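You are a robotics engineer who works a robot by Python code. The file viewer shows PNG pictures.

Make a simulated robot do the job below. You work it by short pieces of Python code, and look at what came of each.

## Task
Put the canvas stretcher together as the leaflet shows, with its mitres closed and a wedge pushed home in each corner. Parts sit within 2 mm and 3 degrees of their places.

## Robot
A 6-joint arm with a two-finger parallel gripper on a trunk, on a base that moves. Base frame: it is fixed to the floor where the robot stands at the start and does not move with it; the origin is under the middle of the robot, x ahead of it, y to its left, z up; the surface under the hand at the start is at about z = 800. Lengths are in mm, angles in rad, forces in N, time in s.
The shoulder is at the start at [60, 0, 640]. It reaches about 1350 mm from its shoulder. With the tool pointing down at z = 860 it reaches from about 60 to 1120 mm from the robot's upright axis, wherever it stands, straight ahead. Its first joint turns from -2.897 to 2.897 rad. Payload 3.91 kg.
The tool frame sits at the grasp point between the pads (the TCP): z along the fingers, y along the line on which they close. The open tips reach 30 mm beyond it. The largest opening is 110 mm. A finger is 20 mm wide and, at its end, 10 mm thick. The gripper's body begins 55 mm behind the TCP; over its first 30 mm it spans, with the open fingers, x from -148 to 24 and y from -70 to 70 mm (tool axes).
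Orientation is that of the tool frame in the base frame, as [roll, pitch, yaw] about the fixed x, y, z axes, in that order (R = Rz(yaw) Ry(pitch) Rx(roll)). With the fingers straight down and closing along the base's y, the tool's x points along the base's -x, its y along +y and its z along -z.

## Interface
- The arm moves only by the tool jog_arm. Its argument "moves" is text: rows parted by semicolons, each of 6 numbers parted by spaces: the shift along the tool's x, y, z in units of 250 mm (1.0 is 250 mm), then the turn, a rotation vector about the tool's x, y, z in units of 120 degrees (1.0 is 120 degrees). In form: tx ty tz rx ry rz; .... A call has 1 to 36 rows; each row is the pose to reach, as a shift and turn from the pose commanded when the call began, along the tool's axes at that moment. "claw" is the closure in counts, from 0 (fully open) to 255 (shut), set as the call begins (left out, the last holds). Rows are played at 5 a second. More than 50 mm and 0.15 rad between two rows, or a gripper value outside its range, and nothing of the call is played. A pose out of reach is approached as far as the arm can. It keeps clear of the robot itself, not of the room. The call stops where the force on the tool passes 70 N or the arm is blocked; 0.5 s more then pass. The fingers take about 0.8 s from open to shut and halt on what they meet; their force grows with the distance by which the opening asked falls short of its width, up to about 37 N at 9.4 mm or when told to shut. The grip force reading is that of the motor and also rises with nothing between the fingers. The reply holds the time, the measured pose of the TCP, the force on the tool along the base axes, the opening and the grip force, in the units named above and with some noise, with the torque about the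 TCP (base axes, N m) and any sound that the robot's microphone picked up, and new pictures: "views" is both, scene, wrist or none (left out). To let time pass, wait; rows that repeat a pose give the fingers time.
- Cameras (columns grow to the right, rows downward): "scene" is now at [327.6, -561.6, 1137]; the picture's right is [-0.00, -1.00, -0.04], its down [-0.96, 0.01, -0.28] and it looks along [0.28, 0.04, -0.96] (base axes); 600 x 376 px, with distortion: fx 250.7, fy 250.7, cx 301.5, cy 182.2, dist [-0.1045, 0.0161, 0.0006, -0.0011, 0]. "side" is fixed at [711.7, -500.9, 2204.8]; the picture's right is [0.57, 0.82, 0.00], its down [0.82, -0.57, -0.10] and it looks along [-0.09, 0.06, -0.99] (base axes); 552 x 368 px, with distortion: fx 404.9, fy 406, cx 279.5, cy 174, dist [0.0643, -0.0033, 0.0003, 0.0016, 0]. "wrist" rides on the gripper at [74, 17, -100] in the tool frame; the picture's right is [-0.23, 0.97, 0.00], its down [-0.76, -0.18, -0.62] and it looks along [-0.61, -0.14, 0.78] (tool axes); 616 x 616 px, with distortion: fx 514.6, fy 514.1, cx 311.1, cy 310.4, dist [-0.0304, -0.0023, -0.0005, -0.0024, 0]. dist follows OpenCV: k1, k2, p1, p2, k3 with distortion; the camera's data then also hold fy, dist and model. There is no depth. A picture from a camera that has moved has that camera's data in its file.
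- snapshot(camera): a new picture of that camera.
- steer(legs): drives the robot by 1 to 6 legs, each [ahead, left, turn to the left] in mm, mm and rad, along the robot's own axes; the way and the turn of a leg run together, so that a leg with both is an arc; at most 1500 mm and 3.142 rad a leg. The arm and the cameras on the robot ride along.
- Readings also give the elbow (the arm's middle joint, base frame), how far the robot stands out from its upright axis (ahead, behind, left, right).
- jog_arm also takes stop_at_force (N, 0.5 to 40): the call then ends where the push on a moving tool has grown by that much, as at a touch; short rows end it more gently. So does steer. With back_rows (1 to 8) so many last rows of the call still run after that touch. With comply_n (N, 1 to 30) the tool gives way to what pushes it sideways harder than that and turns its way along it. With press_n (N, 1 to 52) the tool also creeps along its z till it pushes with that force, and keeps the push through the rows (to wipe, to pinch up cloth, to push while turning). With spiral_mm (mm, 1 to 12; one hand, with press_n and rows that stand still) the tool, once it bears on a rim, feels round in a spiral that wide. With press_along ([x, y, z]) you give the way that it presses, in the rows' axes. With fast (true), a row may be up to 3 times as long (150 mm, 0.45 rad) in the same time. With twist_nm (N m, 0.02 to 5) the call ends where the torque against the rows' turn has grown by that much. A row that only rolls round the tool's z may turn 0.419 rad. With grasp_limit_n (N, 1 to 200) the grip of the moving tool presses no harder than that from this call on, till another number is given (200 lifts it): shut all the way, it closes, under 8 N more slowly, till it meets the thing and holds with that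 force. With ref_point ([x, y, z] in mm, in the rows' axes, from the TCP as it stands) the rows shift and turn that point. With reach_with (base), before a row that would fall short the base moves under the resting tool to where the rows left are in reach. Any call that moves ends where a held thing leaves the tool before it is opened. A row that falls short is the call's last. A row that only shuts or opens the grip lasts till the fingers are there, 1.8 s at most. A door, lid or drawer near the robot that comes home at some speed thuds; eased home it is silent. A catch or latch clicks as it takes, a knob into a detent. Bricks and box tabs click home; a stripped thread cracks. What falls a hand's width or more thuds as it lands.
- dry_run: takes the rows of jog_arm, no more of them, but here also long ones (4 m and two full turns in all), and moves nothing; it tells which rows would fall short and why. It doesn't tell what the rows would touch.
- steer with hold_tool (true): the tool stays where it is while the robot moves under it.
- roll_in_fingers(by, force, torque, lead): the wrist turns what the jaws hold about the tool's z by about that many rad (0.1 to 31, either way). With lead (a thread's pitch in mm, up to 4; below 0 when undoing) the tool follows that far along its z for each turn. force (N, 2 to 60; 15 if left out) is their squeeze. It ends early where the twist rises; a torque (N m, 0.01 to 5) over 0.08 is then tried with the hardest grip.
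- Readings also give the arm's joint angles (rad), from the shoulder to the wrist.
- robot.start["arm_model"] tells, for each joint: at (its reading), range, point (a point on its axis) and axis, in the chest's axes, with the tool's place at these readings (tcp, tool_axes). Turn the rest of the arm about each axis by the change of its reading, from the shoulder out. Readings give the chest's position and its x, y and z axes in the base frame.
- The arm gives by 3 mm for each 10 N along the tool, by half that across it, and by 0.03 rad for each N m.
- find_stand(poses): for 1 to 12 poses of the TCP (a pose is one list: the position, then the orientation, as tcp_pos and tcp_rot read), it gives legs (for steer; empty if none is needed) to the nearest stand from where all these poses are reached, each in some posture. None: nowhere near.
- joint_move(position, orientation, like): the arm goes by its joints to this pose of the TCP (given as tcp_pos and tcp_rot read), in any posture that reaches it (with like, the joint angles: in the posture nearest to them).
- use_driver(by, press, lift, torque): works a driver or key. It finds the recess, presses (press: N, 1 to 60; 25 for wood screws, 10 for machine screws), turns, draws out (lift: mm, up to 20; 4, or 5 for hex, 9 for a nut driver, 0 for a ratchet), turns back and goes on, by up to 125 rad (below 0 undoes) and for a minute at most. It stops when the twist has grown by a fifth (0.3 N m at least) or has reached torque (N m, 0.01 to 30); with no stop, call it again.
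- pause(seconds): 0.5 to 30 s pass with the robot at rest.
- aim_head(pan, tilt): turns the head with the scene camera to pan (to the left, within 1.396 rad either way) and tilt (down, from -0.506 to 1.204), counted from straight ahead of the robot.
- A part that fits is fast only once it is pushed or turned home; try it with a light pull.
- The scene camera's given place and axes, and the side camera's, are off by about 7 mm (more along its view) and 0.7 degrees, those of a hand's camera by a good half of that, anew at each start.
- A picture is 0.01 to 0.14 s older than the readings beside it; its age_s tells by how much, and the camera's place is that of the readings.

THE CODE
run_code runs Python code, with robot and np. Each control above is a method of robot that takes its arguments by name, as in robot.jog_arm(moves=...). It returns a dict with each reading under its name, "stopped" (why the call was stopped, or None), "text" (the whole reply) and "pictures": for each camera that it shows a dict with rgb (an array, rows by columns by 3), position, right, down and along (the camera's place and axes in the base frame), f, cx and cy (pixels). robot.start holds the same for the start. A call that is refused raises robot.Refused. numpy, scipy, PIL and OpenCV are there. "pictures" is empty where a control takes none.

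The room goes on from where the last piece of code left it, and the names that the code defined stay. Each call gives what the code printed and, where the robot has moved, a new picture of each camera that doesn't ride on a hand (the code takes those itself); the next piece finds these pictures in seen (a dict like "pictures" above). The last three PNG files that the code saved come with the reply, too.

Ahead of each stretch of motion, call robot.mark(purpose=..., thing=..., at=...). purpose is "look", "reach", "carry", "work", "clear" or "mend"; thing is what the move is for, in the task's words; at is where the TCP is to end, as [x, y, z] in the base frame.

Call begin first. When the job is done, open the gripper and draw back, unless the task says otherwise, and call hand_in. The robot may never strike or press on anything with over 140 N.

Request:
begin()

```text
The code runs in /workdir/runs/start0.
time_s: 0.0
tcp_pos: [189.6, -565.3, 1094.5]
tcp_rot: [3.14, -0.002, -3.141]
wrist_force: [-1.1, 0.6, -0.2]
wrist_torque: [0.02, 0.01, -0.03]
opening: 110.0
grip_force: 0.1
joint angles: [1.346, -0.023, 0.0, 1.555, 0.0, 1.607, -1.346]
elbow: [68.6, -32.5, 1236.1]
robot x, y, heading: [1.6, 6.3, -0.001]
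stands out: [340.0, 305.0, 305.0, 635.0]
chest position: [60.6, -0.7, 639.2]
chest axes: [[1.0, 0.0, -0.0014], [0.0, 1.0, 0.0019], [0.0014, -0.0019, 1.0]]
head pan, tilt: [0.045, -0.29]
at 0 s; pictures: scene, side
```

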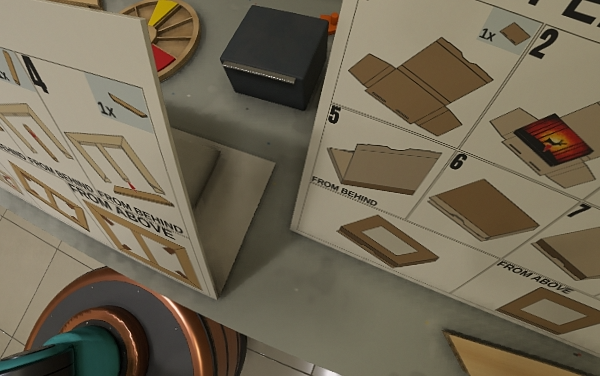

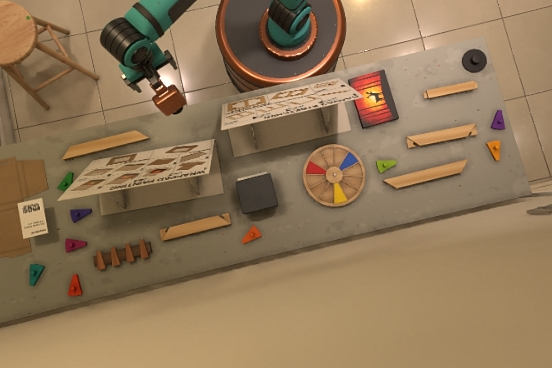

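```python
import numpy as np, cv2
from PIL import Image
s=robot.start
for k,v in s.items():
    if k!='pictures': print(k, v)
for c,p in s['pictures'].items():
    print(c,{k:(v if k!='rgb' else v.shape) for k,v in p.items()})
print([m for m in dir(robot) if not m.startswith('_')])
def save(rgb,name,scale=1,crop=None):
    im=Image.fromarray(rgb)
    if crop: im=im.crop(crop)
    if scale!=1: im=im.resize((int(im.width*scale),int(im.height*scale)),Image.LANCZOS)
    im.save(name)
save(s['pictures']['side']['rgb'],'side.png',3)
save(s['pictures']['scene']['rgb'],'scene.png',2.5)
w=robot.snapshot(camera='wrist')
print(w['text'])
save(w['pictures']['wrist']['rgb'],'wrist.png',1.5)
```

```text
stopped None
text time_s: 0.0
tcp_pos: [189.6, -565.3, 1094.5]
tcp_rot: [3.14, -0.002, -3.141]
wrist_force: [-1.1, 0.6, -0.2]
wrist_torque: [0.02, 0.01, -0.03]
opening: 110.0
grip_force: 0.1
joint angles: [1.346, -0.023, 0.0, 1.555, 0.0, 1.607, -1.346]
elbow: [68.6, -32.5, 1236.1]
robot x, y, heading: [1.6, 6.3, -0.001]
stands out: [340.0, 305.0, 305.0, 635.0]
chest position: [60.6, -0.7, 639.2]
chest axes: [[1.0, 0.0, -0.0014], [0.0, 1.0, 0.0019], [0.0014, -0.0019, 1.0]]
head pan, tilt: [0.045, -0.29]
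time_s 0.0
tcp_pos [189.6, -565.3, 1094.5]
tcp_rot [3.14, -0.002, -3.141]
wrist_force [-1.1, 0.6, -0.2]
wrist_torque [0.02, 0.01, -0.03]
opening 110.0
grip_force 0.1
joint angles [1.346, -0.023, 0.0, 1.555, 0.0, 1.607, -1.346]
elbow [68.6, -32.5, 1236.1]
robot x, y, heading [1.6, 6.3, -0.001]
stands out [340.0, 305.0, 305.0, 635.0]
chest position [60.6, -0.7, 639.2]
chest axes [[1.0, 0.0, -0.0014], [0.0, 1.0, 0.0019], [0.0014, -0.0019, 1.0]]
head pan, tilt [0.045, -0.29]
arm_model {'at': [1.34565, -0.02304, 0.0, 1.55544, -0.00017, 1.60745, -1.3453], 'range': [[-2.86234, 2.86234], [-1.46608, 2.05949], [0.0, 0.0], [0.03491, 2.56563], [-2.86234, 2.86234], [-2.00713, 2.00713], [-3.00197, 3.00197]], 'point': [[-0.7, 0.9, -149.4], [-0.9, 1.2, 0.6], [-2.0, 5.5, 178.4], [5.6, -29.4, 594.4], [44.2, -198.1, 647.7], [127.1, -560.6, 662.7], [127.3, -560.8, 592.8]], 'axis': [[0.0014, -0.0019, -1.0], [0.9748, 0.2232, 0.0009], [0.0, 0.0, 0.0], [0.9748, 0.2232, 0.0009], [0.223, -0.974, 0.0405], [0.9748, 0.2232, 0.0008], [0.0016, -0.0035, -1.0]], 'slides': [False, False, False, False, False, False, False], 'tcp': [127.5, -561.3, 457.8], 'tool_axes': [[-1.0, 0.0003, -0.0016], [0.0003, 1.0, -0.0035], [0.0016, -0.0035, -1.0]]}
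scene {'position': array([ 327.6, -561.6, 1137. ]), 'right': array([-4.00e-04, -9.99e-01, -4.50e-02]), 'down': array([-0.9587,  0.0132, -0.2843]), 'along': array([ 0.2846,  0.0431, -0.9577]), 'f': 250.7, 'cx': 301.5, 'cy': 182.2, 'fy': 250.7, 'dist': array([-0.1045,  0.0161,  0.0006, -0.0011,  0.    ]), 'model': 'radial', 'age_s': 0.042, 'rgb': (376, 600, 3)}
wrist {'position': array([ 117.7, -548.4, 1193.2]), 'right': array([ 2.275e-01,  9.738e-01, -4.000e-04]), 'down': array([ 0.7624, -0.1779,  0.6222]), 'along': array([ 0.6058, -0.1419, -0.7828]), 'f': 514.6, 'cx': 311.1, 'cy': 310.4, 'fy': 514.1, 'dist': array([-0.0304, -0.0023, -0.0005, -0.0024,  0.    ]), 'model': 'radial', 'age_s': 0.039, 'rgb': (616, 616, 3)}
side {'position': array([ 711.7, -500.9, 2204.8]), 'right': array([0.569 , 0.8223, 0.    ]), 'down': array([ 0.8179, -0.566 , -0.1035]), 'along': array([-0.0851,  0.0589, -0.9946]), 'f': 404.9, 'cx': 279.5, 'cy': 174.0, 'fy': 406.0, 'dist': array([ 0.0643, -0.0033,  0.0003,  0.0016,  0.    ]), 'model': 'radial', 'age_s': 0.021, 'rgb': (368, 552, 3)}
['Refused', 'start']
taken
at 0 s; pictures: side.png, scene.png, wrist.png
```

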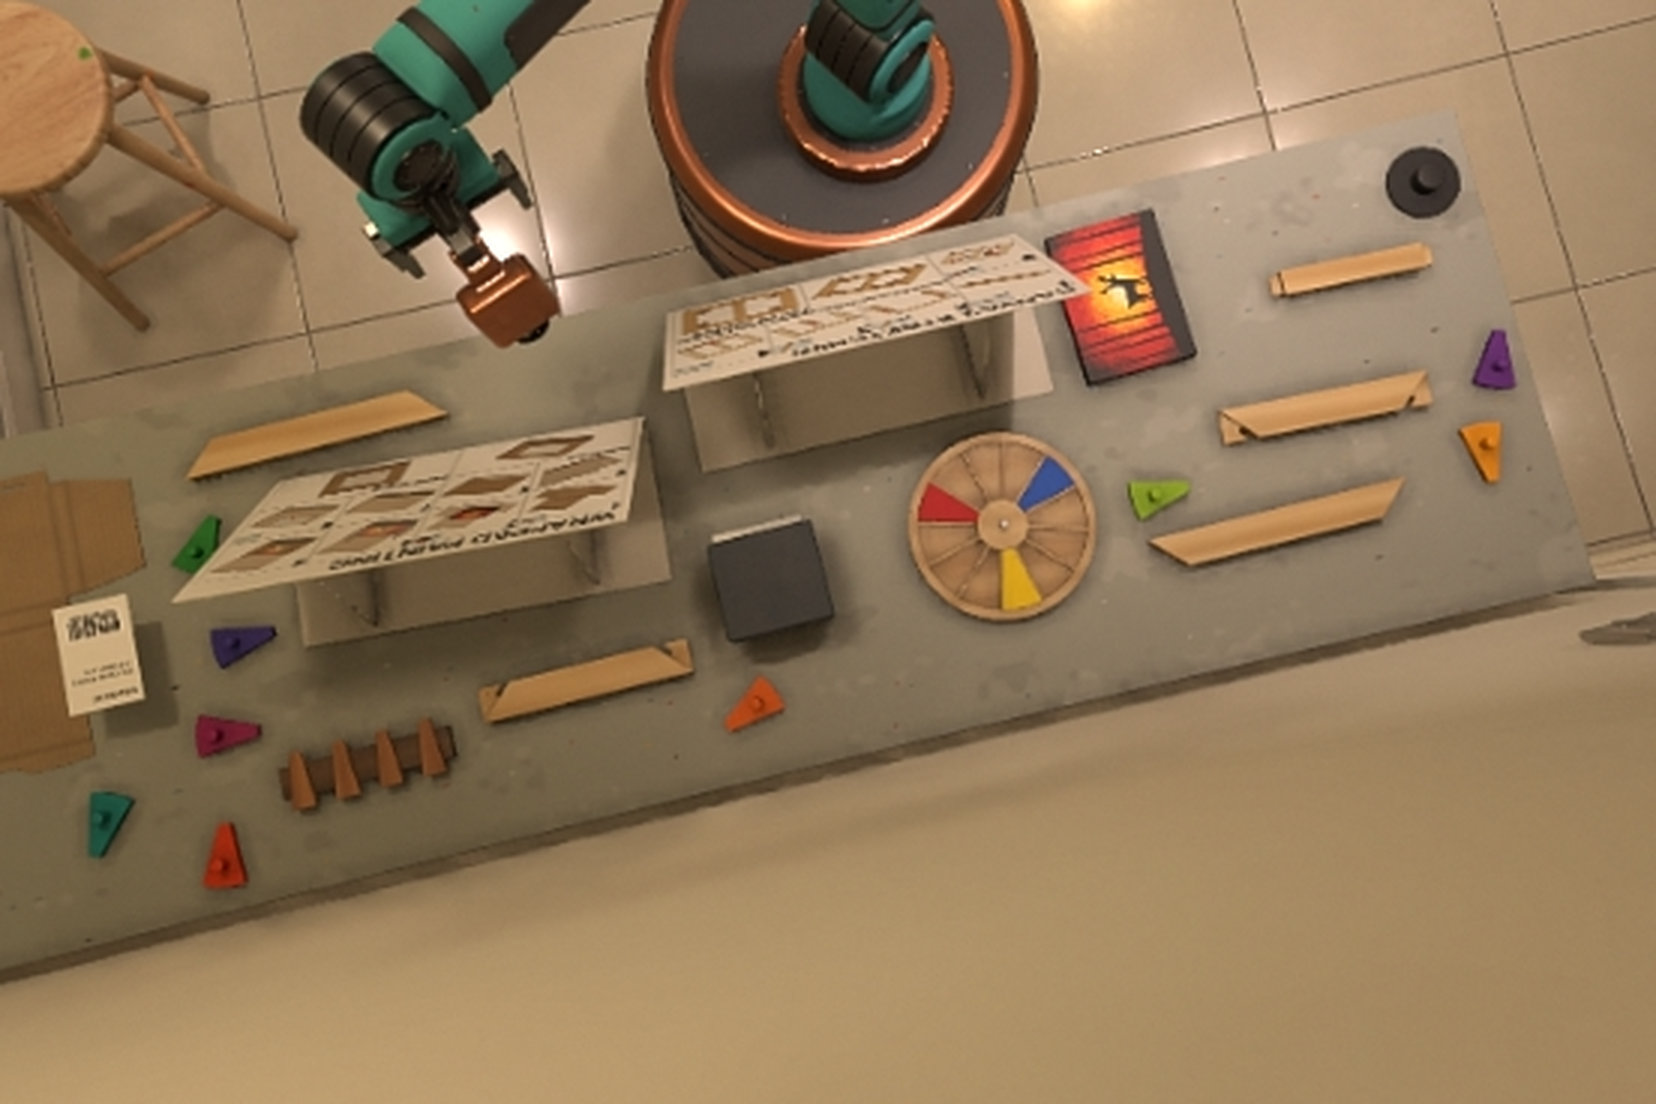

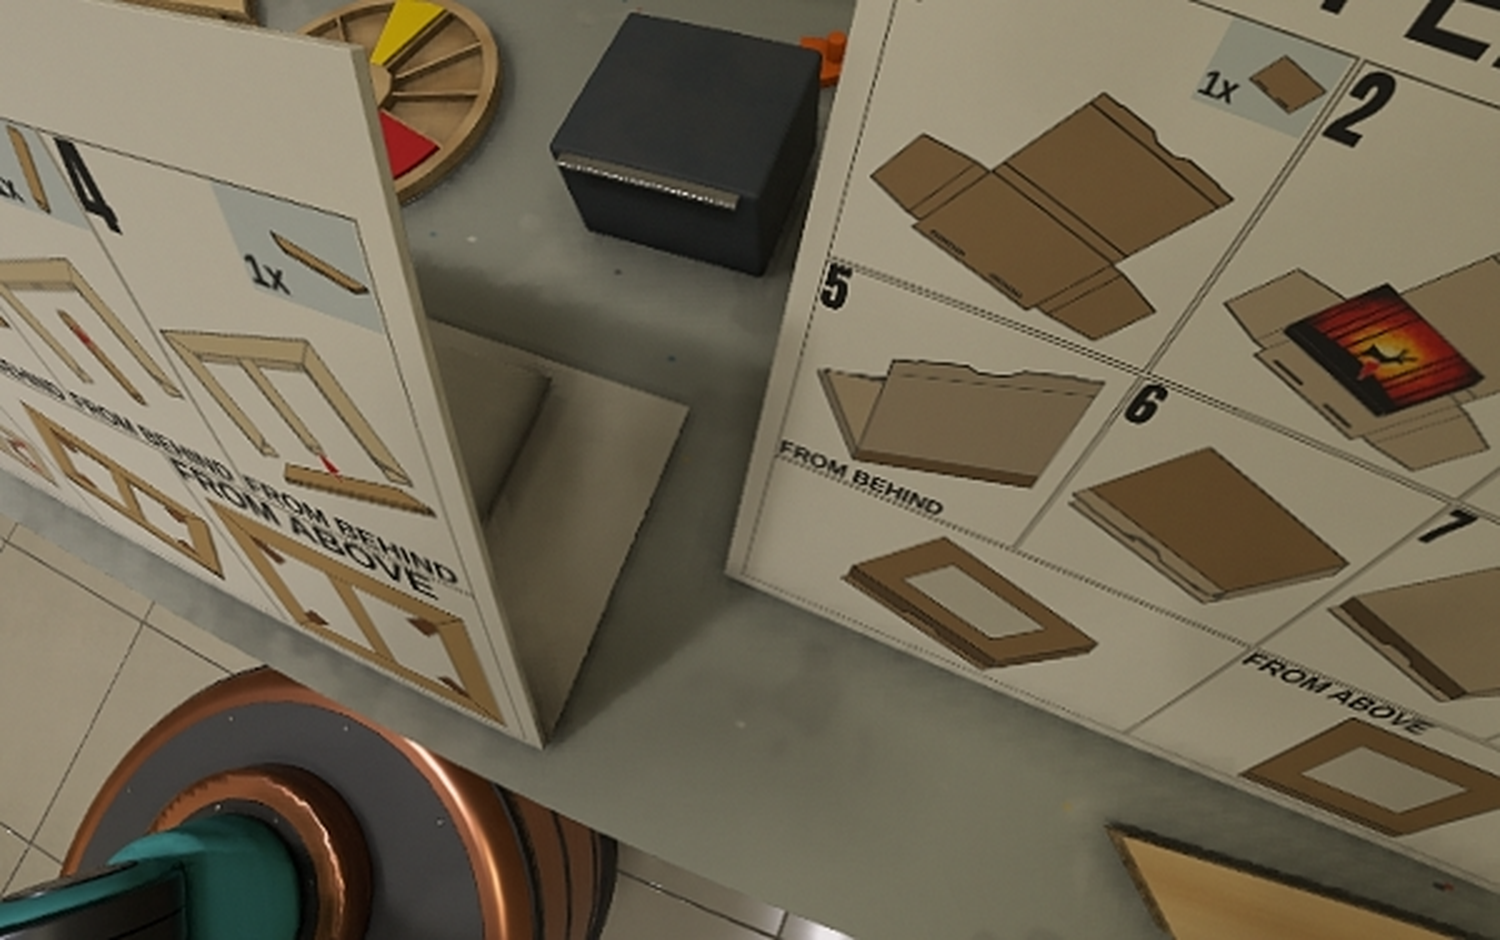

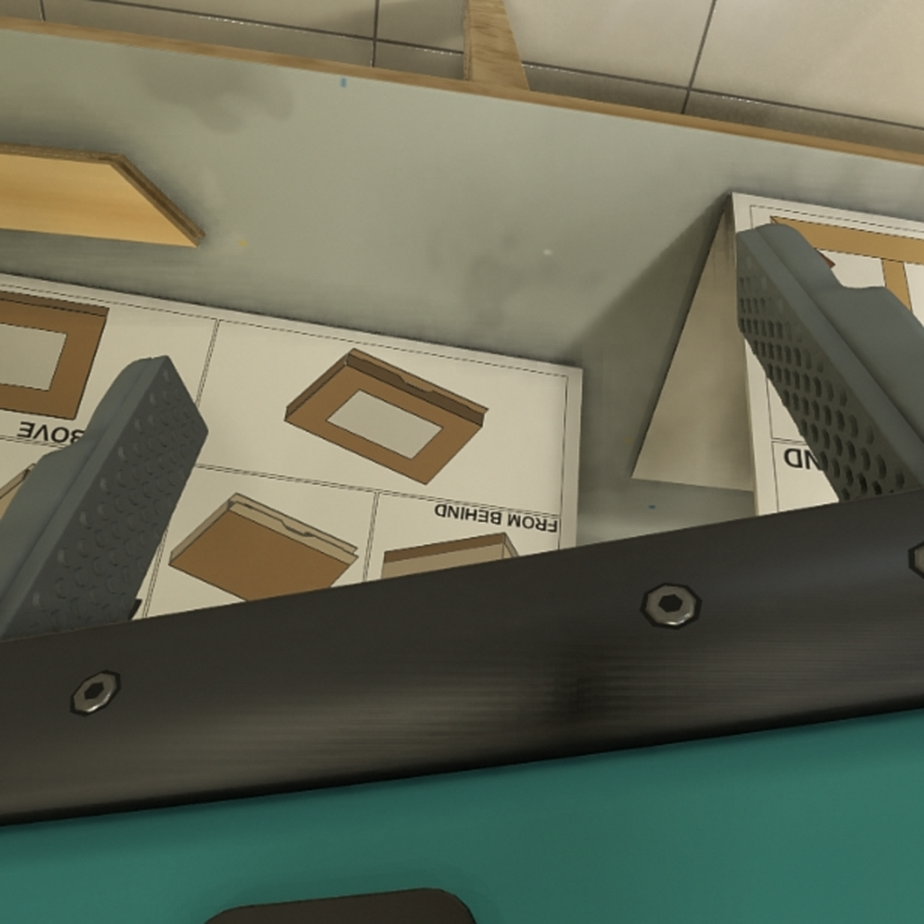

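```python
from scipy.spatial.transform import Rotation as Rot
np.set_printoptions(precision=1,suppress=True,linewidth=160)
def camK(p): return np.array([[p['f'],0,p['cx']],[0,p.get('fy',p['f']),p['cy']],[0,0,1.]])
def camR(p):
    R=np.array([p['right'],p['down'],p['along']],float)
    U,_,Vt=np.linalg.svd(R); return U@Vt
def ray(p,uv):
    uv=np.array(uv,float).reshape(-1,1,2)
    n=cv2.undistortPointsIter(uv,camK(p),np.array(p['dist'],float),None,None,(cv2.TERM_CRITERIA_COUNT|cv2.TERM_CRITERIA_EPS,50,1e-9)).reshape(-1,2)
    d=np.c_[n,np.ones(len(n))]@camR(p)
    return d/np.linalg.norm(d,axis=1,keepdims=True)
def onz(p,uv,z):
    d=ray(p,uv); o=np.array(p['position'],float)
    t=(z-o[2])/d[:,2]
    return o+d*t[:,None]
def proj(p,X):
    X=np.array(X,float).reshape(-1,3)
    Xc=(X-np.array(p['position']))@camR(p).T
    uv,_=cv2.projectPoints(Xc,np.zeros(3),np.zeros(3),camK(p),np.array(p['dist'],float))
    return uv.reshape(-1,2)
side0=s['pictures']['side']; scene0=s['pictures']['scene']; wrist0=s['pictures']['wrist']
def P3(u,v): return [(u+0.5)/3-0.5,(v+0.5)/3-0.5]
pts={'table front L':(0,440,800),'table front R':(1455,113,800),'table back R':(1595,578,800),'table back L':(0,970,800),
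'long1 a':(190,478,815),'long1 b':(447,414,815),'long2 a':(1150,541,815),'long2 b':(1405,478,815),
'short1 a':(482,722,815),'short1 b':(692,672,815),'short2 a':(1220,411,815),'short2 b':(1427,372,815),
'cross a':(1272,287,815),'cross b':(1432,254,815),'wedges':(368,762,815),
'leaf1 botL':(668,312,800),'leaf1 botR':(1015,234,800),'leaf2 botR':(644,418,800),'leaf2 botL':(280,480,800),
'box':(770,580,880),'wheel':(1003,525,815),'painting':(1120,297,815),'black':(1423,182,810)}
for k,(u,v,z) in pts.items(): print(k,onz(side0,P3(u,v),z)[0])
```

```text
table front L [  -32.1 -1151.8   800. ]
table front R [605.2 452.1 800. ]
table back R [1127.4  247.6  800. ]
table back L [  472.2 -1443.9   800. ]
long1 a [ 130.1 -996.9  815. ]
long1 b [ 231.1 -719.5  815. ]
long2 a [ 811.6 -138.6  815. ]
long2 b [916.3 139.4 815. ]
short1 a [ 548.4 -876.9  815. ]
short1 b [ 636.9 -652.6  815. ]
short2 a [735.7  15.5 815. ]
short2 b [832.8 233.4 815. ]
cross a [652.3 150.2 815. ]
cross b [725.6 321.  815. ]
wedges [  513.  -1003.6   815. ]
leaf1 botL [ 270.7 -442.2  800. ]
leaf1 botR [427.2 -51.2 800. ]
leaf2 botR [ 359.7 -535.9  800. ]
leaf2 botL [ 183.1 -920.4  800. ]
box [ 606.5 -520.3  880. ]
wheel [ 701.5 -265.6  815. ]
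painting [561.5   0.4 815. ]
black [651.1 366.8 810. ]
at 0 s; pictures: none, as the robot has not moved
```

```python
a=np.array([605.2,452.1])-np.array([-32.1,-1151.8]); a/=np.linalg.norm(a)
U=np.array([a[0],a[1],0]); V=np.array([a[1],-a[0],0]); Z=np.array([0,0,1.])
print(U*100,V*100,np.degrees(np.arctan2(V[1],V[0])))
def W(v,u,z): return V*v+U*u+Z*z
def T(X): X=np.array(X,float); return np.stack([X@V,X@U,X[...,2]],-1)
def plan(p,v0,v1,u0,u1,z,res,name=None,grid=100,imgs=None):
    # picture: up = +v, left = +u
    vs=np.arange(v1,v0,-res); us=np.arange(u1,u0,-res)
    VV,UU=np.meshgrid(vs,us,indexing='ij')
    X=VV[...,None]*V+UU[...,None]*U+z*Z
    Xc=(X.reshape(-1,3)-np.array(p['position']))@camR(p).T
    x=Xc[:,0]/Xc[:,2]; y=Xc[:,1]/Xc[:,2]; r2=x*x+y*y
    k1,k2,p1,p2,k3=p['dist']
    f=1+k1*r2+k2*r2*r2+k3*r2**3
    xd=x*f+2*p1*x*y+p2*(r2+2*x*x); yd=y*f+p1*(r2+2*y*y)+2*p2*x*y
    mx=(p['f']*xd+p['cx']); my=(p.get('fy',p['f'])*yd+p['cy'])
    bad=(Xc[:,2]<=0)|(r2>3.5); mx[bad]=-10; my[bad]=-10
    out=cv2.remap(p['rgb'],mx.reshape(VV.shape).astype(np.float32),my.reshape(VV.shape).astype(np.float32),cv2.INTER_CUBIC)
    if grid:
        o=out.copy()
        for v in np.arange(np.ceil(v0/grid)*grid,v1,grid):
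            r=int(round((v1-v)/res)); cv2.line(o,(0,r),(o.shape[1],r),(0,255,255),1); cv2.putText(out,str(int(v)),(2,r-2),0,0.45,(255,255,255),1);cv2.putText(o,str(int(v)),(2,r-2),0,0.45,(255,255,255),1)
        for u in np.arange(np.ceil(u0/grid)*grid,u1,grid):
            c=int(round((u1-u)/res)); cv2.line(o,(c,0),(c,o.shape[0]),(0,255,255),1); cv2.putText(out,str(int(u)),(c+2,12),0,0.45,(255,255,255),1);cv2.putText(o,str(int(u)),(c+2,12),0,0.45,(255,255,255),1)
        out=cv2.addWeighted(out,0.7,o,0.3,0)
    if name: Image.fromarray(out).save(name)
    return out
plan(side0,300,1050,-1200,750,805,1.0,'plan.png');
for k,(u,v,z) in pts.items(): print(k,T(onz(side0,P3(u,v),z)[0]))
print(T(s['tcp_pos']),T(s['chest position']))
```

```text
[36.9 92.9  0. ] [ 92.9 -36.9   0. ] -21.67010059500955
table front L [  395.5 -1082.2   800. ]
table front R [395.5 643.7 800. ]
table back R [956.3 646.5 800. ]
table back L [  972.1 -1167.5   800. ]
long1 a [ 489.  -878.4  815. ]
long1 b [ 480.5 -583.3  815. ]
long2 a [805.4 170.8 815. ]
long2 b [800.1 467.9 815. ]
short1 a [ 833.4 -612.4  815. ]
short1 b [ 832.8 -371.3  815. ]
short2 a [678.  286.1 815. ]
short2 b [687.8 524.4 815. ]
cross a [550.7 380.5 815. ]
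cross b [555.8 566.3 815. ]
wedges [ 847.3 -743.2  815. ]
leaf1 botL [ 414.9 -311.   800. ]
leaf1 botR [415.9 110.2 800. ]
leaf2 botR [ 532.2 -365.2  800. ]
leaf2 botL [ 510.  -787.8  800. ]
box [ 755.7 -259.6  880. ]
wheel [750.   12.2 815. ]
painting [521.6 207.7 815. ]
black [469.6 581.4 810. ]
[ 384.9 -455.3 1094.5] [ 56.6  21.7 639.2]
at 0 s; pictures: plan.png
```

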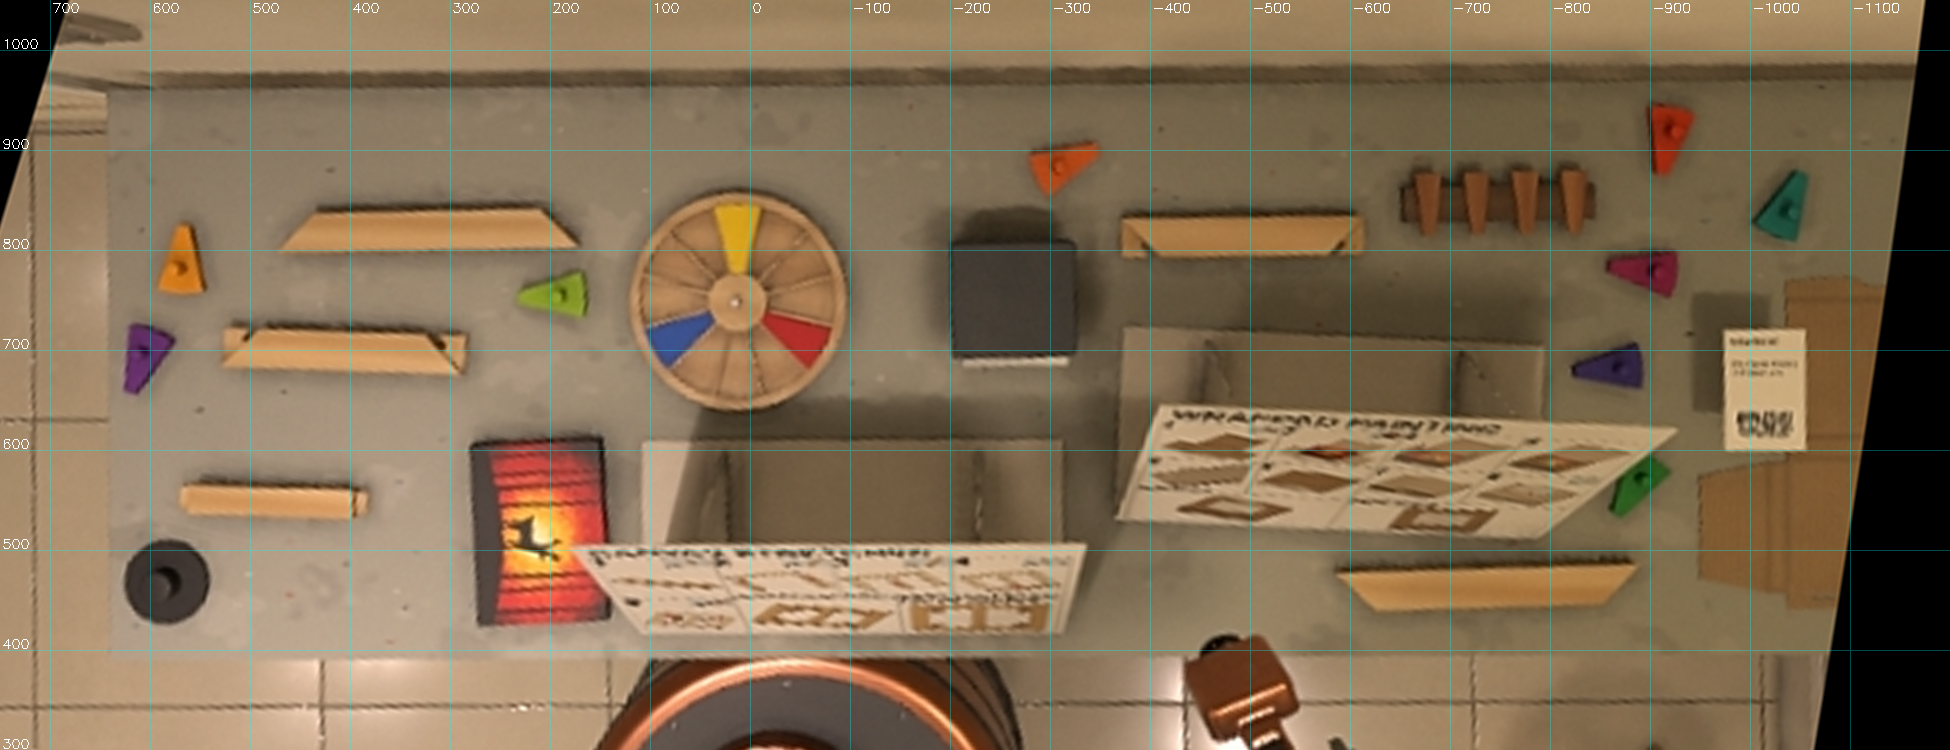

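```python
def tri(obs):
    A=np.zeros((3,3)); b=np.zeros(3)
    for p,uv in obs:
        d=ray(p,uv)[0]; o=np.array(p['position'],float); M=np.eye(3)-np.outer(d,d); A+=M; b+=M@o
    X=np.linalg.solve(A,b)
    err=[np.linalg.norm(proj(p,X)[0]-np.array(uv)) for p,uv in obs]
    return X,np.array(err)
def PS(u,v,k): return [(u+0.5)/k-0.5,(v+0.5)/k-0.5]
for nm,o in {
 'leaf1 top right':[(side0,PS(664,390,3)),(scene0,PS(358,48,2.5))],
 'leaf1 bot right':[(side0,PS(668,312,3)),(scene0,PS(542,748,2.5)),(wrist0,PS(733,193,1.5))],
 'leaf2 bot left':[(side0,PS(644,418,3)),(scene0,PS(725,572,2.5)),(wrist0,PS(582,368,1.5))],
 'foot corner':[(side0,PS(703,471,3)),(scene0,PS(689,407,2.5)),(wrist0,PS(632,477,1.5))],
 'long1 tip':[(side0,PS(447,414,3)),(scene0,PS(1107,826,2.5)),(wrist0,PS(197,246,1.5))],
 'box top fr':[(side0,PS(709,545,3)),(scene0,PS(757,199,2.5))],
 'box top bl':[(side0,PS(834,613,3)),(scene0,PS(629,13,2.5))],
 }.items():
    X,e=tri(o); print(nm,T(X),e)
for z in (1040,1060,1080,1100):
    print(z,T(onz(side0,[PS(664,390,3),PS(1091,292,3),PS(628,521,3),PS(173,601,3)],z)))
print('stool',T(onz(side0,[PS(295,238,3),PS(145,327,3),PS(207,100,3)],0)),T(onz(side0,[PS(110,100,3),PS(20,200,3)],650)))
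```

```text
leaf1 top right [ 569.9 -308.9 1071.7] [0.5 3.5]
leaf1 bot right [ 419.3 -311.7  812.2] [0.5 2.5 6.8]
leaf2 bot left [ 533.6 -363.2  807.2] [0.3 2.6 2.5]
foot corner [ 610.3 -309.9  806.9] [0.3 3.1 3.6]
long1 tip [ 484.2 -578.3  819.5] [1.3 3.9 1.4]
box top fr [ 703.  -315.2  880.9] [0.3 0.9]
box top bl [ 804.6 -197.   883.5] [1.  2.2]
1040 [[ 563.3 -312.7 1040. ]
 [ 562.9  115.1 1040. ]
 [ 680.5 -373.4 1040. ]
 [ 658.5 -804.1 1040. ]]
1060 [[ 568.1 -310.8 1060. ]
 [ 567.8  109.7 1060. ]
 [ 683.4 -370.5 1060. ]
 [ 661.7 -793.7 1060. ]]
1080 [[ 573.  -308.9 1080. ]
 [ 572.6  104.2 1080. ]
 [ 686.2 -367.6 1080. ]
 [ 664.9 -783.4 1080. ]]
1100 [[ 577.8 -307.  1100. ]
 [ 577.5   98.7 1100. ]
 [ 689.1 -364.7 1100. ]
 [ 668.2 -773.1 1100. ]]
stool [[ -116.8 -1011.3     0. ]
 [  -10.7 -1303.      0. ]
 [ -406.4 -1116.4     0. ]] [[  -62.   -966.7   650. ]
 [   45.5 -1099.9   650. ]]
at 0 s; pictures: none, as the robot has not moved
```

```python
from scipy.spatial.transform import Slerp
from scipy.optimize import least_squares
import pickle
AM=s['arm_model']; JI=[0,1,3,4,5,6]
def fk(q,chestp,chestR):
    # returns tcp pos, R, list of joint points (base frame)
    R=np.eye(3); t=np.zeros(3); P=[]
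    for i in JI:
        p=np.array(AM['point'][i]); ax=np.array(AM['axis'][i]); ax=ax/np.linalg.norm(ax)
        P.append(R@p+t)
        Ri=Rot.from_rotvec(ax*(q[i]-AM['at'][i])).as_matrix()
        t=t+R@(p-Ri@p); R=R@Ri
    tcp=R@np.array(AM['tcp'])+t; TR=R@np.array(AM['tool_axes']).T
    return chestR@tcp+chestp, chestR@TR, [chestR@p+chestp for p in P]
def chest_of(r): return np.array(r['chest position']), np.array(r['chest axes']).T
def chest_at(v,u,head):
    Rz=Rot.from_euler('z',head).as_matrix()
    return W(v,u,0)+Rz@np.array([59.,-7,639.2]), Rz
LO=np.array([AM['range'][i][0] for i in JI]); HI=np.array([AM['range'][i][1] for i in JI])
def ik(p,R,q0,ch):
    def f(x):
        q=np.zeros(7); q[JI]=x; pp,RR,_=fk(q,*ch)
        return np.r_[pp-p,300*Rot.from_matrix(RR@R.T).as_rotvec()]
    r=least_squares(f,np.clip(np.array(q0)[JI],LO+1e-4,HI-1e-4),bounds=(LO,HI))
    q=np.zeros(7); q[JI]=r.x
    return q,np.linalg.norm(r.fun)
def RM(r): return Rot.from_euler('xyz',r['tcp_rot']).as_matrix()
TW=np.array([V,U,Z]).T   # table->base  (v,u,z is right handed)
def Rdown(yaw_deg,tilt_y=0,tilt_x=0):
    # yaw: direction of the tool's -x (head side) from +v toward +u ; tilt about the tool's own y / x
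    R0=np.array([[-1,0,0],[0,1,0],[0,0,-1.]])
    return TW@Rot.from_euler('z',yaw_deg,degrees=True).as_matrix()@R0@Rot.from_euler('y',tilt_y,degrees=True).as_matrix()@Rot.from_euler('x',tilt_x,degrees=True).as_matrix()
last=s
def path(p0,R0,wps,vmax=44,wmax=0.13,blend=40,ease=2):
    Ps=[np.array(p0,float)]+[np.array(w[0],float) for w in wps]; Rs=[R0]+[w[1] for w in wps]
    seg=[max(np.linalg.norm(Ps[i+1]-Ps[i])/vmax,Rot.from_matrix(Rs[i].T@Rs[i+1]).magnitude()/wmax,1e-3) for i in range(len(wps))]
    cs=np.r_[0,np.cumsum(seg)]; L=cs[-1]; N=1500
    t=np.linspace(0,L,N)
    PP=np.stack([np.interp(t,cs,np.array(Ps)[:,k]) for k in range(3)],1)
    Q=Slerp(cs,Rot.from_matrix(Rs))(np.clip(t,0,L)).as_quat()
    for i in range(1,N):
        if Q[i]@Q[i-1]<0: Q[i]*=-1
    X=np.c_[PP,Q]; h=int(min(blend/vmax/L*N,N//2-1))
    if h>0 and len(wps)>1:
        C=np.r_[np.zeros((1,7)),np.cumsum(X,0)]; Y=X.copy()
        for i in range(N):
            k=min(h,i,N-1-i); Y[i]=(C[i+k+1]-C[i-k])/(2*k+1)
        X=Y
    n=int(np.ceil(L+ease)); n=max(n,1)
    tt=np.linspace(0,n,2000); e=max(min(ease,n/2),1e-6)
    sp=np.minimum(1,np.minimum(tt,n-tt)/e); sc=np.cumsum(sp); sc=(sc-sc[0])/(sc[-1]-sc[0])
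    out=[]
    for k in range(1,n+1):
        x=np.interp(k,tt,sc)*(N-1); i=min(int(x),N-2); y=X[i]+(X[i+1]-X[i])*(x-i)
        out.append((y[:3],Rot.from_quat(y[3:]).as_matrix()))
    return out
def rows(p0,R0,poses):
    return '; '.join(' '.join('%.5f'%x for x in np.r_[R0.T@(p-p0)/250,Rot.from_matrix(R0.T@R).as_rotvec()/np.radians(120)]) for p,R in poses)
# obstacles as point clouds in table coords
def quad(a,b,c,d,n=12):
    a,b,c,d=map(np.array,(a,b,c,d)); m=max(2,int(np.linalg.norm(b-a)/n)+1); k=max(2,int(np.linalg.norm(d-a)/n)+1)
    return np.array([(a*(1-x)+b*x)*(1-y)+(d*(1-x)+c*x)*y for x in np.linspace(0,1,m) for y in np.linspace(0,1,k)],float)
OBS={'leaf1':quad((415,-311,803),(415,110,803),(570,110,1070),(570,-311,1070),8),
     'leaf2':quad((532,-365,803),(510,-788,803),(663,-789,1070),(685,-368,1070),8),
     'box':quad((700,-318,883),(700,-195,883),(810,-195,883),(810,-318,883),8),
     'edge':quad((395,-1200,800),(395,645,800),(395,645,700),(395,-1200,700),15),
     'wall':quad((975,-1200,800),(965,645,800),(965,645,1500),(975,-1200,1500),25)}
def segd(P,a,b):
    d=b-a; t=np.clip((P-a)@d/(d@d),0,1); return np.linalg.norm(P-a-t[:,None]*d,axis=1).min()
def boxd(Pl,lo,hi):
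    return np.linalg.norm(np.maximum(0,np.maximum(np.array(lo)-Pl,Pl-np.array(hi))),axis=1).min()
def clear(q,ch):
    p,R,J=fk(q,*ch); out={}
    fa=J[4]-J[3]; fa/=np.linalg.norm(fa)
    for k,O in OBS.items():
        Ow=O@TW.T; Pl=(Ow-p)@R
        d={'upper':segd(Ow,J[1],J[2])-55,'fore':segd(Ow,J[4]-fa*548,J[4])-42,'wrist':segd(Ow,J[4],p-R[:,2]*85)-55,
           'body':boxd(Pl,(-40,-70,-110),(30,70,-50)),'head':boxd(Pl,(-165,-45,-110),(-30,45,-20)),'cam':boxd(Pl,(30,-15,-130),(100,45,-75)),'fing':boxd(Pl,(-10,-70,-55),(10,70,30))}
        m=min(d,key=d.get); out[k]=(round(d[m]),m)
    return out
def check(poses,r=None,ch=None,q=None,show=True):
    r=r or last; ch=ch or chest_of(r); q=np.array(r['joint angles']) if q is None else q; worst={}; emax=0; dq=0
    for i,(p,R) in enumerate(poses):
        q2,e=ik(p,R,q,ch); dq=max(dq,np.abs(q2-q).max()); q=q2; emax=max(emax,e)
        for k,v in clear(q,ch).items():
            if k not in worst or v[0]<worst[k][0]: worst[k]=v+(i,)
    if show: print('n',len(poses),'ikerr %.1f'%emax,'dq %.2f'%dq,'q',np.round(q,2).tolist(),worst,'elbow',T(fk(q,*ch)[2][2]))
    return q
p0=np.array(last['tcp_pos']); R0=RM(last)
print(fk(last['joint angles'],*chest_of(last))[0], clear(last['joint angles'],chest_of(last)))
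ps=path(p0,R0,[(W(270,-250,1040),Rdown(90))])
check(ps)
print(robot.dry_run(moves=rows(p0,R0,ps))['text'])
```

```text
[ 188.6 -563.1 1096. ] {'leaf1': (79, 'head'), 'leaf2': (134, 'head'), 'box': (294, 'head'), 'edge': (266, 'fing'), 'wall': (418, 'head')}
n 12 ikerr 0.0 dq 0.11 q [1.28, -0.42, 0.0, 1.99, -0.0, 1.57, -2.47] {'leaf1': (72, 'head', 2), 'leaf2': (134, 'head', 0), 'box': (285, 'head', 2), 'edge': (217, 'fing', 11), 'wall': (419, 'head', 0)} elbow [ -68.6  180.  1199.6]
every row is in reach
at 0 s; pictures: scene, side
```

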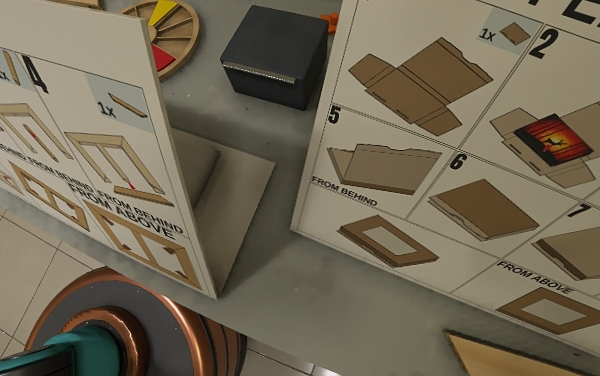

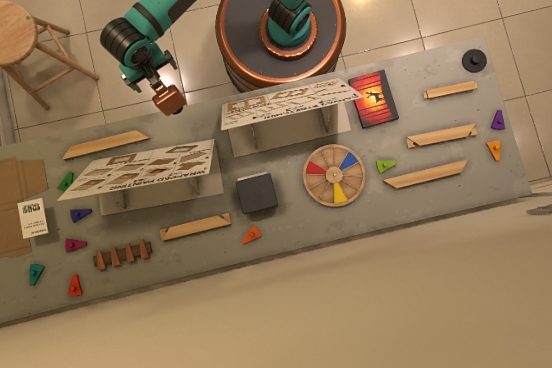

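```python
LOG=[]
def status(r):
    R=RM(r); 
    print('t',r['time_s'],'stop:',r['stopped'],'| tcp',T(r['tcp_pos']),'F',T(r['wrist_force']),'tq',np.round(T(r['wrist_torque']),2).tolist(),'open',r['opening'],'grip',r['grip_force'],'q',r['joint angles'])
    for line in r['text'].split('\n'):
        if not any(line.startswith(k) for k in ('time_s','tcp_','wrist_','opening','grip_f','joint a','elbow','robot x','stands','chest','head pan')): print('   >',line)
def cur(): return np.array(last['tcp_pos'],float),RM(last)
def play(poses,start=None,quiet=False,**kw):
    global last,CMD
    p0,R0=start or cur()
    r=robot.jog_arm(moves=rows(p0,R0,poses),**kw); last=r; CMD=poses[-1]; LOG.append(r)
    if not quiet: status(r)
    return r
def go(wps,start=None,vmax=44,wmax=0.13,blend=40,ease=2,**kw):
    p0,R0=start or cur()
    return play(path(p0,R0,wps,vmax,wmax,blend,ease),start=(p0,R0),**kw)
def snap(c): return robot.snapshot(camera=c)['pictures'][c]
def head(pan,tilt):
    global last
    r=robot.aim_head(pan=pan,tilt=tilt); last=r; return r['pictures']['scene']
tg=W(276,-238,1023)
robot.mark(purpose='look',thing='leaflet',at=tg.tolist())
r=go([(tg,Rdown(90))])
pl=head(-1.05,0.0)
print(last['text'])
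print({k:v for k,v in pl.items() if k!='rgb'})
Image.fromarray(np.rot90(pl['rgb'],-1).copy()).resize((376*3,1800),Image.LANCZOS).save('leaf.png')
```

```text
t 3.6 stop: None | tcp [ 276.2 -237.4 1024.5] F [-0.3  0.5  0.5] tq [0.02, -0.0, 0.01] open 110.0 grip 0.0 q [1.248, -0.435, 0.0, 2.03, 0.0, 1.546, -2.442]
   > joints allow a turn about the tool's z of: [5.411, -0.524]
time_s: 5.4
tcp_pos: [168.2, -322.0, 1023.2]
tcp_rot: [3.139, 0.001, -1.947]
wrist_force: [0.6, -0.1, 0.3]
wrist_torque: [0.0, 0.0, -0.01]
opening: 110.0
grip_force: 0.0
joint angles: [1.248, -0.436, 0.0, 2.032, 0.0, 1.546, -2.442]
elbow: [-6.0, 195.1, 1198.8]
robot x, y, heading: [1.6, 6.3, -0.001]
stands out: [305.0, 305.0, 305.0, 411.0]
chest position: [59.7, -0.0, 639.5]
chest axes: [[1.0, 0.0, -0.0009], [0.0, 1.0, 0.0], [0.0009, 0.0, 1.0]]
head pan, tilt: [-1.051, -0.002]
{'position': array([ 288.5, -251.3, 1104.3]), 'right': array([ 0.5, -0.2,  0.9]), 'down': array([-0.4, -0.9, -0. ]), 'along': array([ 0.8, -0.3, -0.5]), 'f': 250.7, 'cx': 301.5, 'cy': 182.2, 'fy': 250.7, 'dist': array([-0.1,  0. ,  0. , -0. ,  0. ]), 'model': 'radial', 'age_s': 0.016}
at 5 s; pictures: scene, side, leaf.png
```

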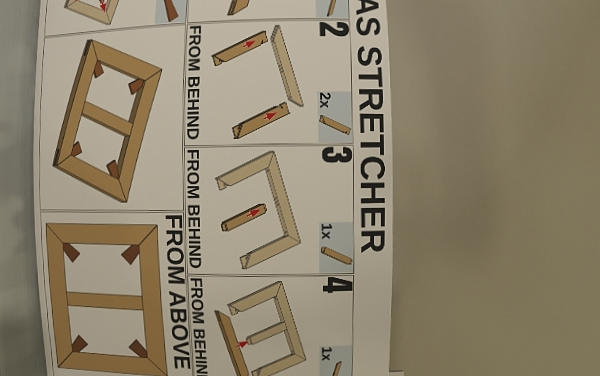

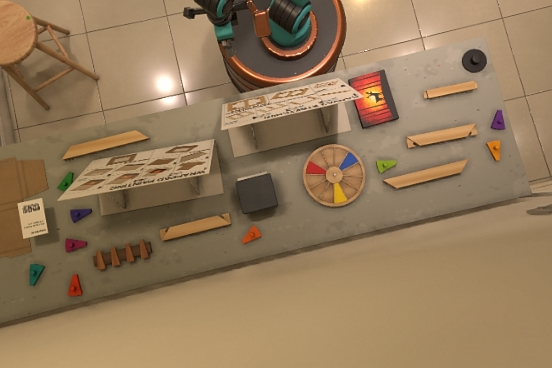

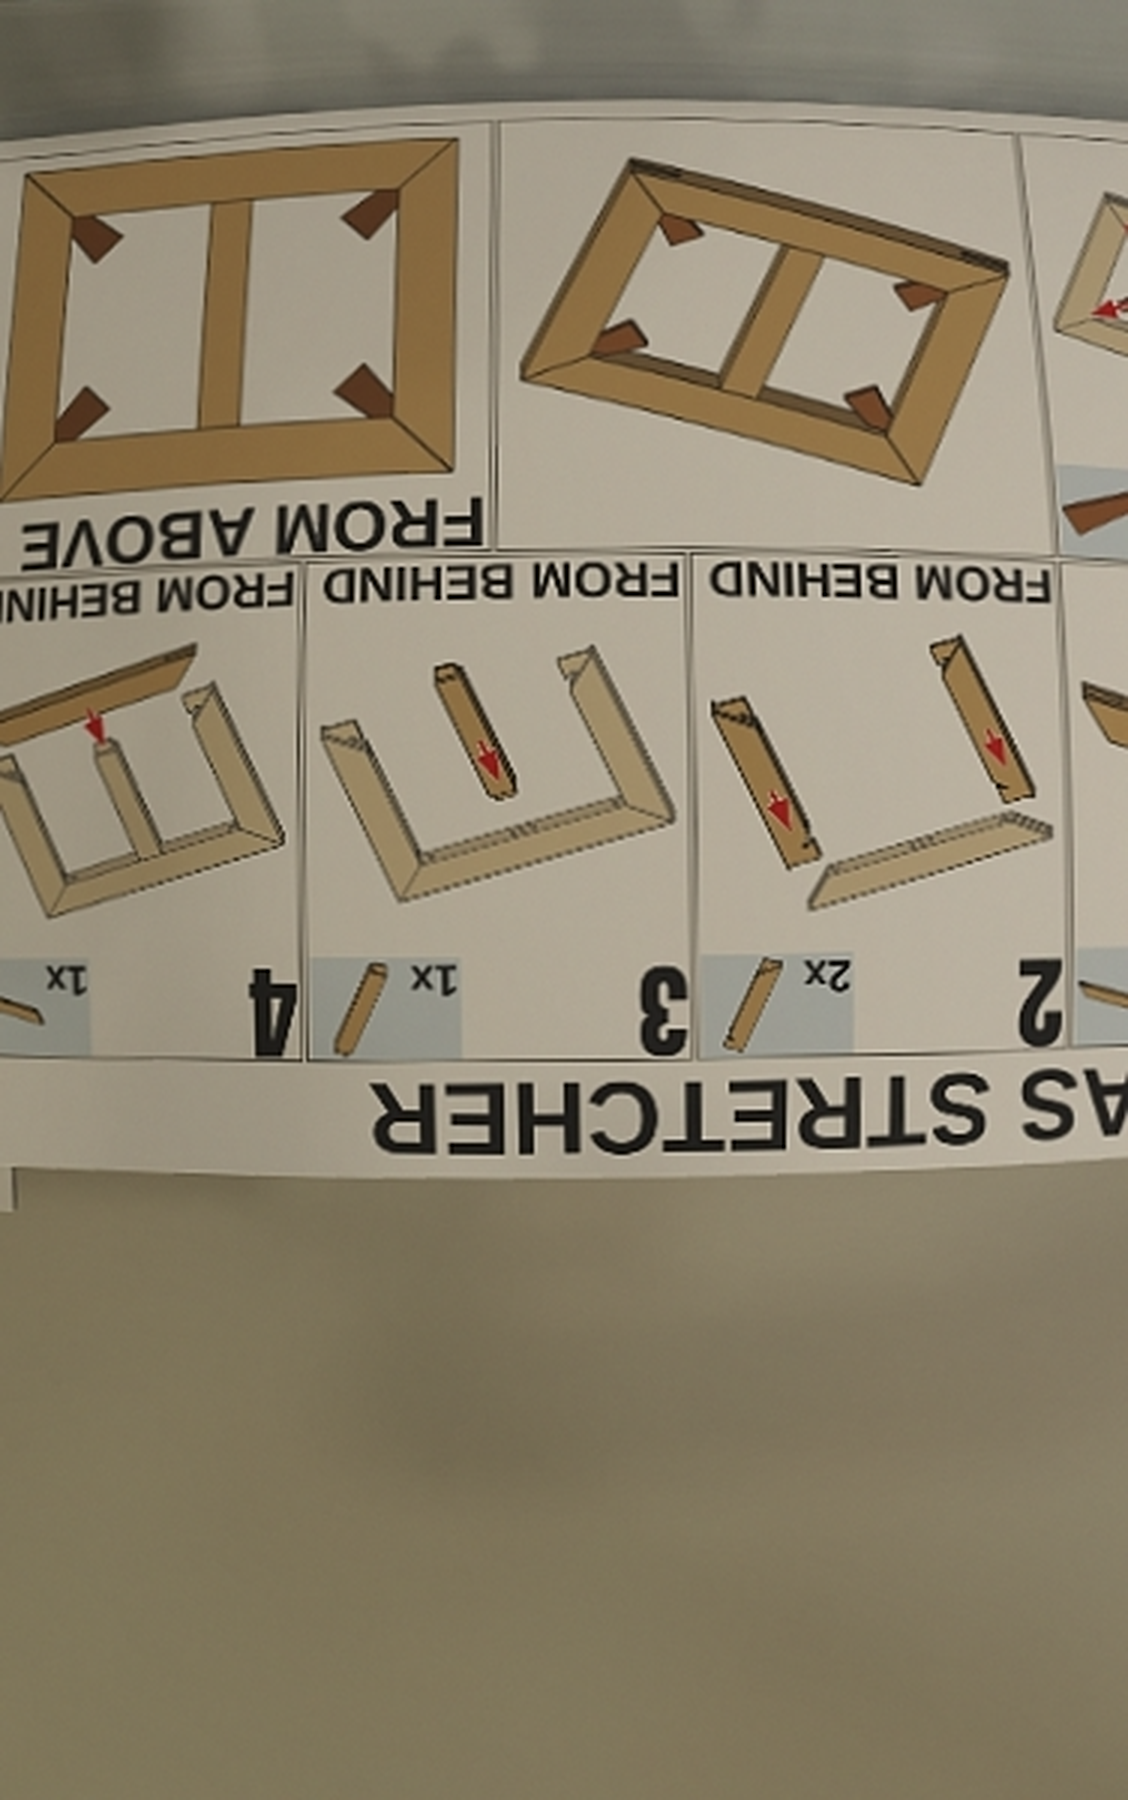

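```python
def avg(c,n=6):
    ps=[snap(c) for _ in range(n)]
    p=dict(ps[-1]); p['rgb']=np.mean([x['rgb'] for x in ps],0).round().astype(np.uint8)
    for k in ('position','right','down','along'): p[k]=np.mean([x[k] for x in ps],0)
    return p
def sample(p,X):
    sh=X.shape[:-1]
    Xc=(X.reshape(-1,3)-np.array(p['position']))@camR(p).T
    x=Xc[:,0]/Xc[:,2]; y=Xc[:,1]/Xc[:,2]; r2=x*x+y*y
    k1,k2,p1,p2,k3=p['dist']; f=1+k1*r2+k2*r2*r2+k3*r2**3
    xd=x*f+2*p1*x*y+p2*(r2+2*x*x); yd=y*f+p1*(r2+2*y*y)+2*p2*x*y
    mx=(p['f']*xd+p['cx']); my=(p.get('fy',p['f'])*yd+p['cy'])
    bad=(Xc[:,2]<=0)|(r2>3.5); mx[bad]=-10; my[bad]=-10
    return cv2.remap(p['rgb'],mx.reshape(sh).astype(np.float32),my.reshape(sh).astype(np.float32),cv2.INTER_CUBIC)
def leafimg(p,res=0.25):
    o=W(570,115,1070); d=W(415,115,803)-o; d/=np.linalg.norm(d)
    a,b=np.meshgrid(np.arange(-10,440,res),np.arange(-10,320,res))
    return sample(p,o-U*a[...,None]+d*b[...,None])
pl1=avg('scene')
robot.mark(purpose='look',thing='leaflet',at=list(last['tcp_pos']))
head(-0.95,-0.42)
pl2=avg('scene')
Image.fromarray(leafimg(pl1)).save('leaf1.png'); Image.fromarray(leafimg(pl2)).save('leaf2.png')
print(T(pl1['position']),T(pl2['position']),T(scene0['position']))
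```

```text
[ 360.9 -127.  1104.3] [ 340.3  -89.2 1106.9] [ 511.8 -400.9 1137. ]
at 7 s; pictures: scene, side, leaf1.png, leaf2.png
```

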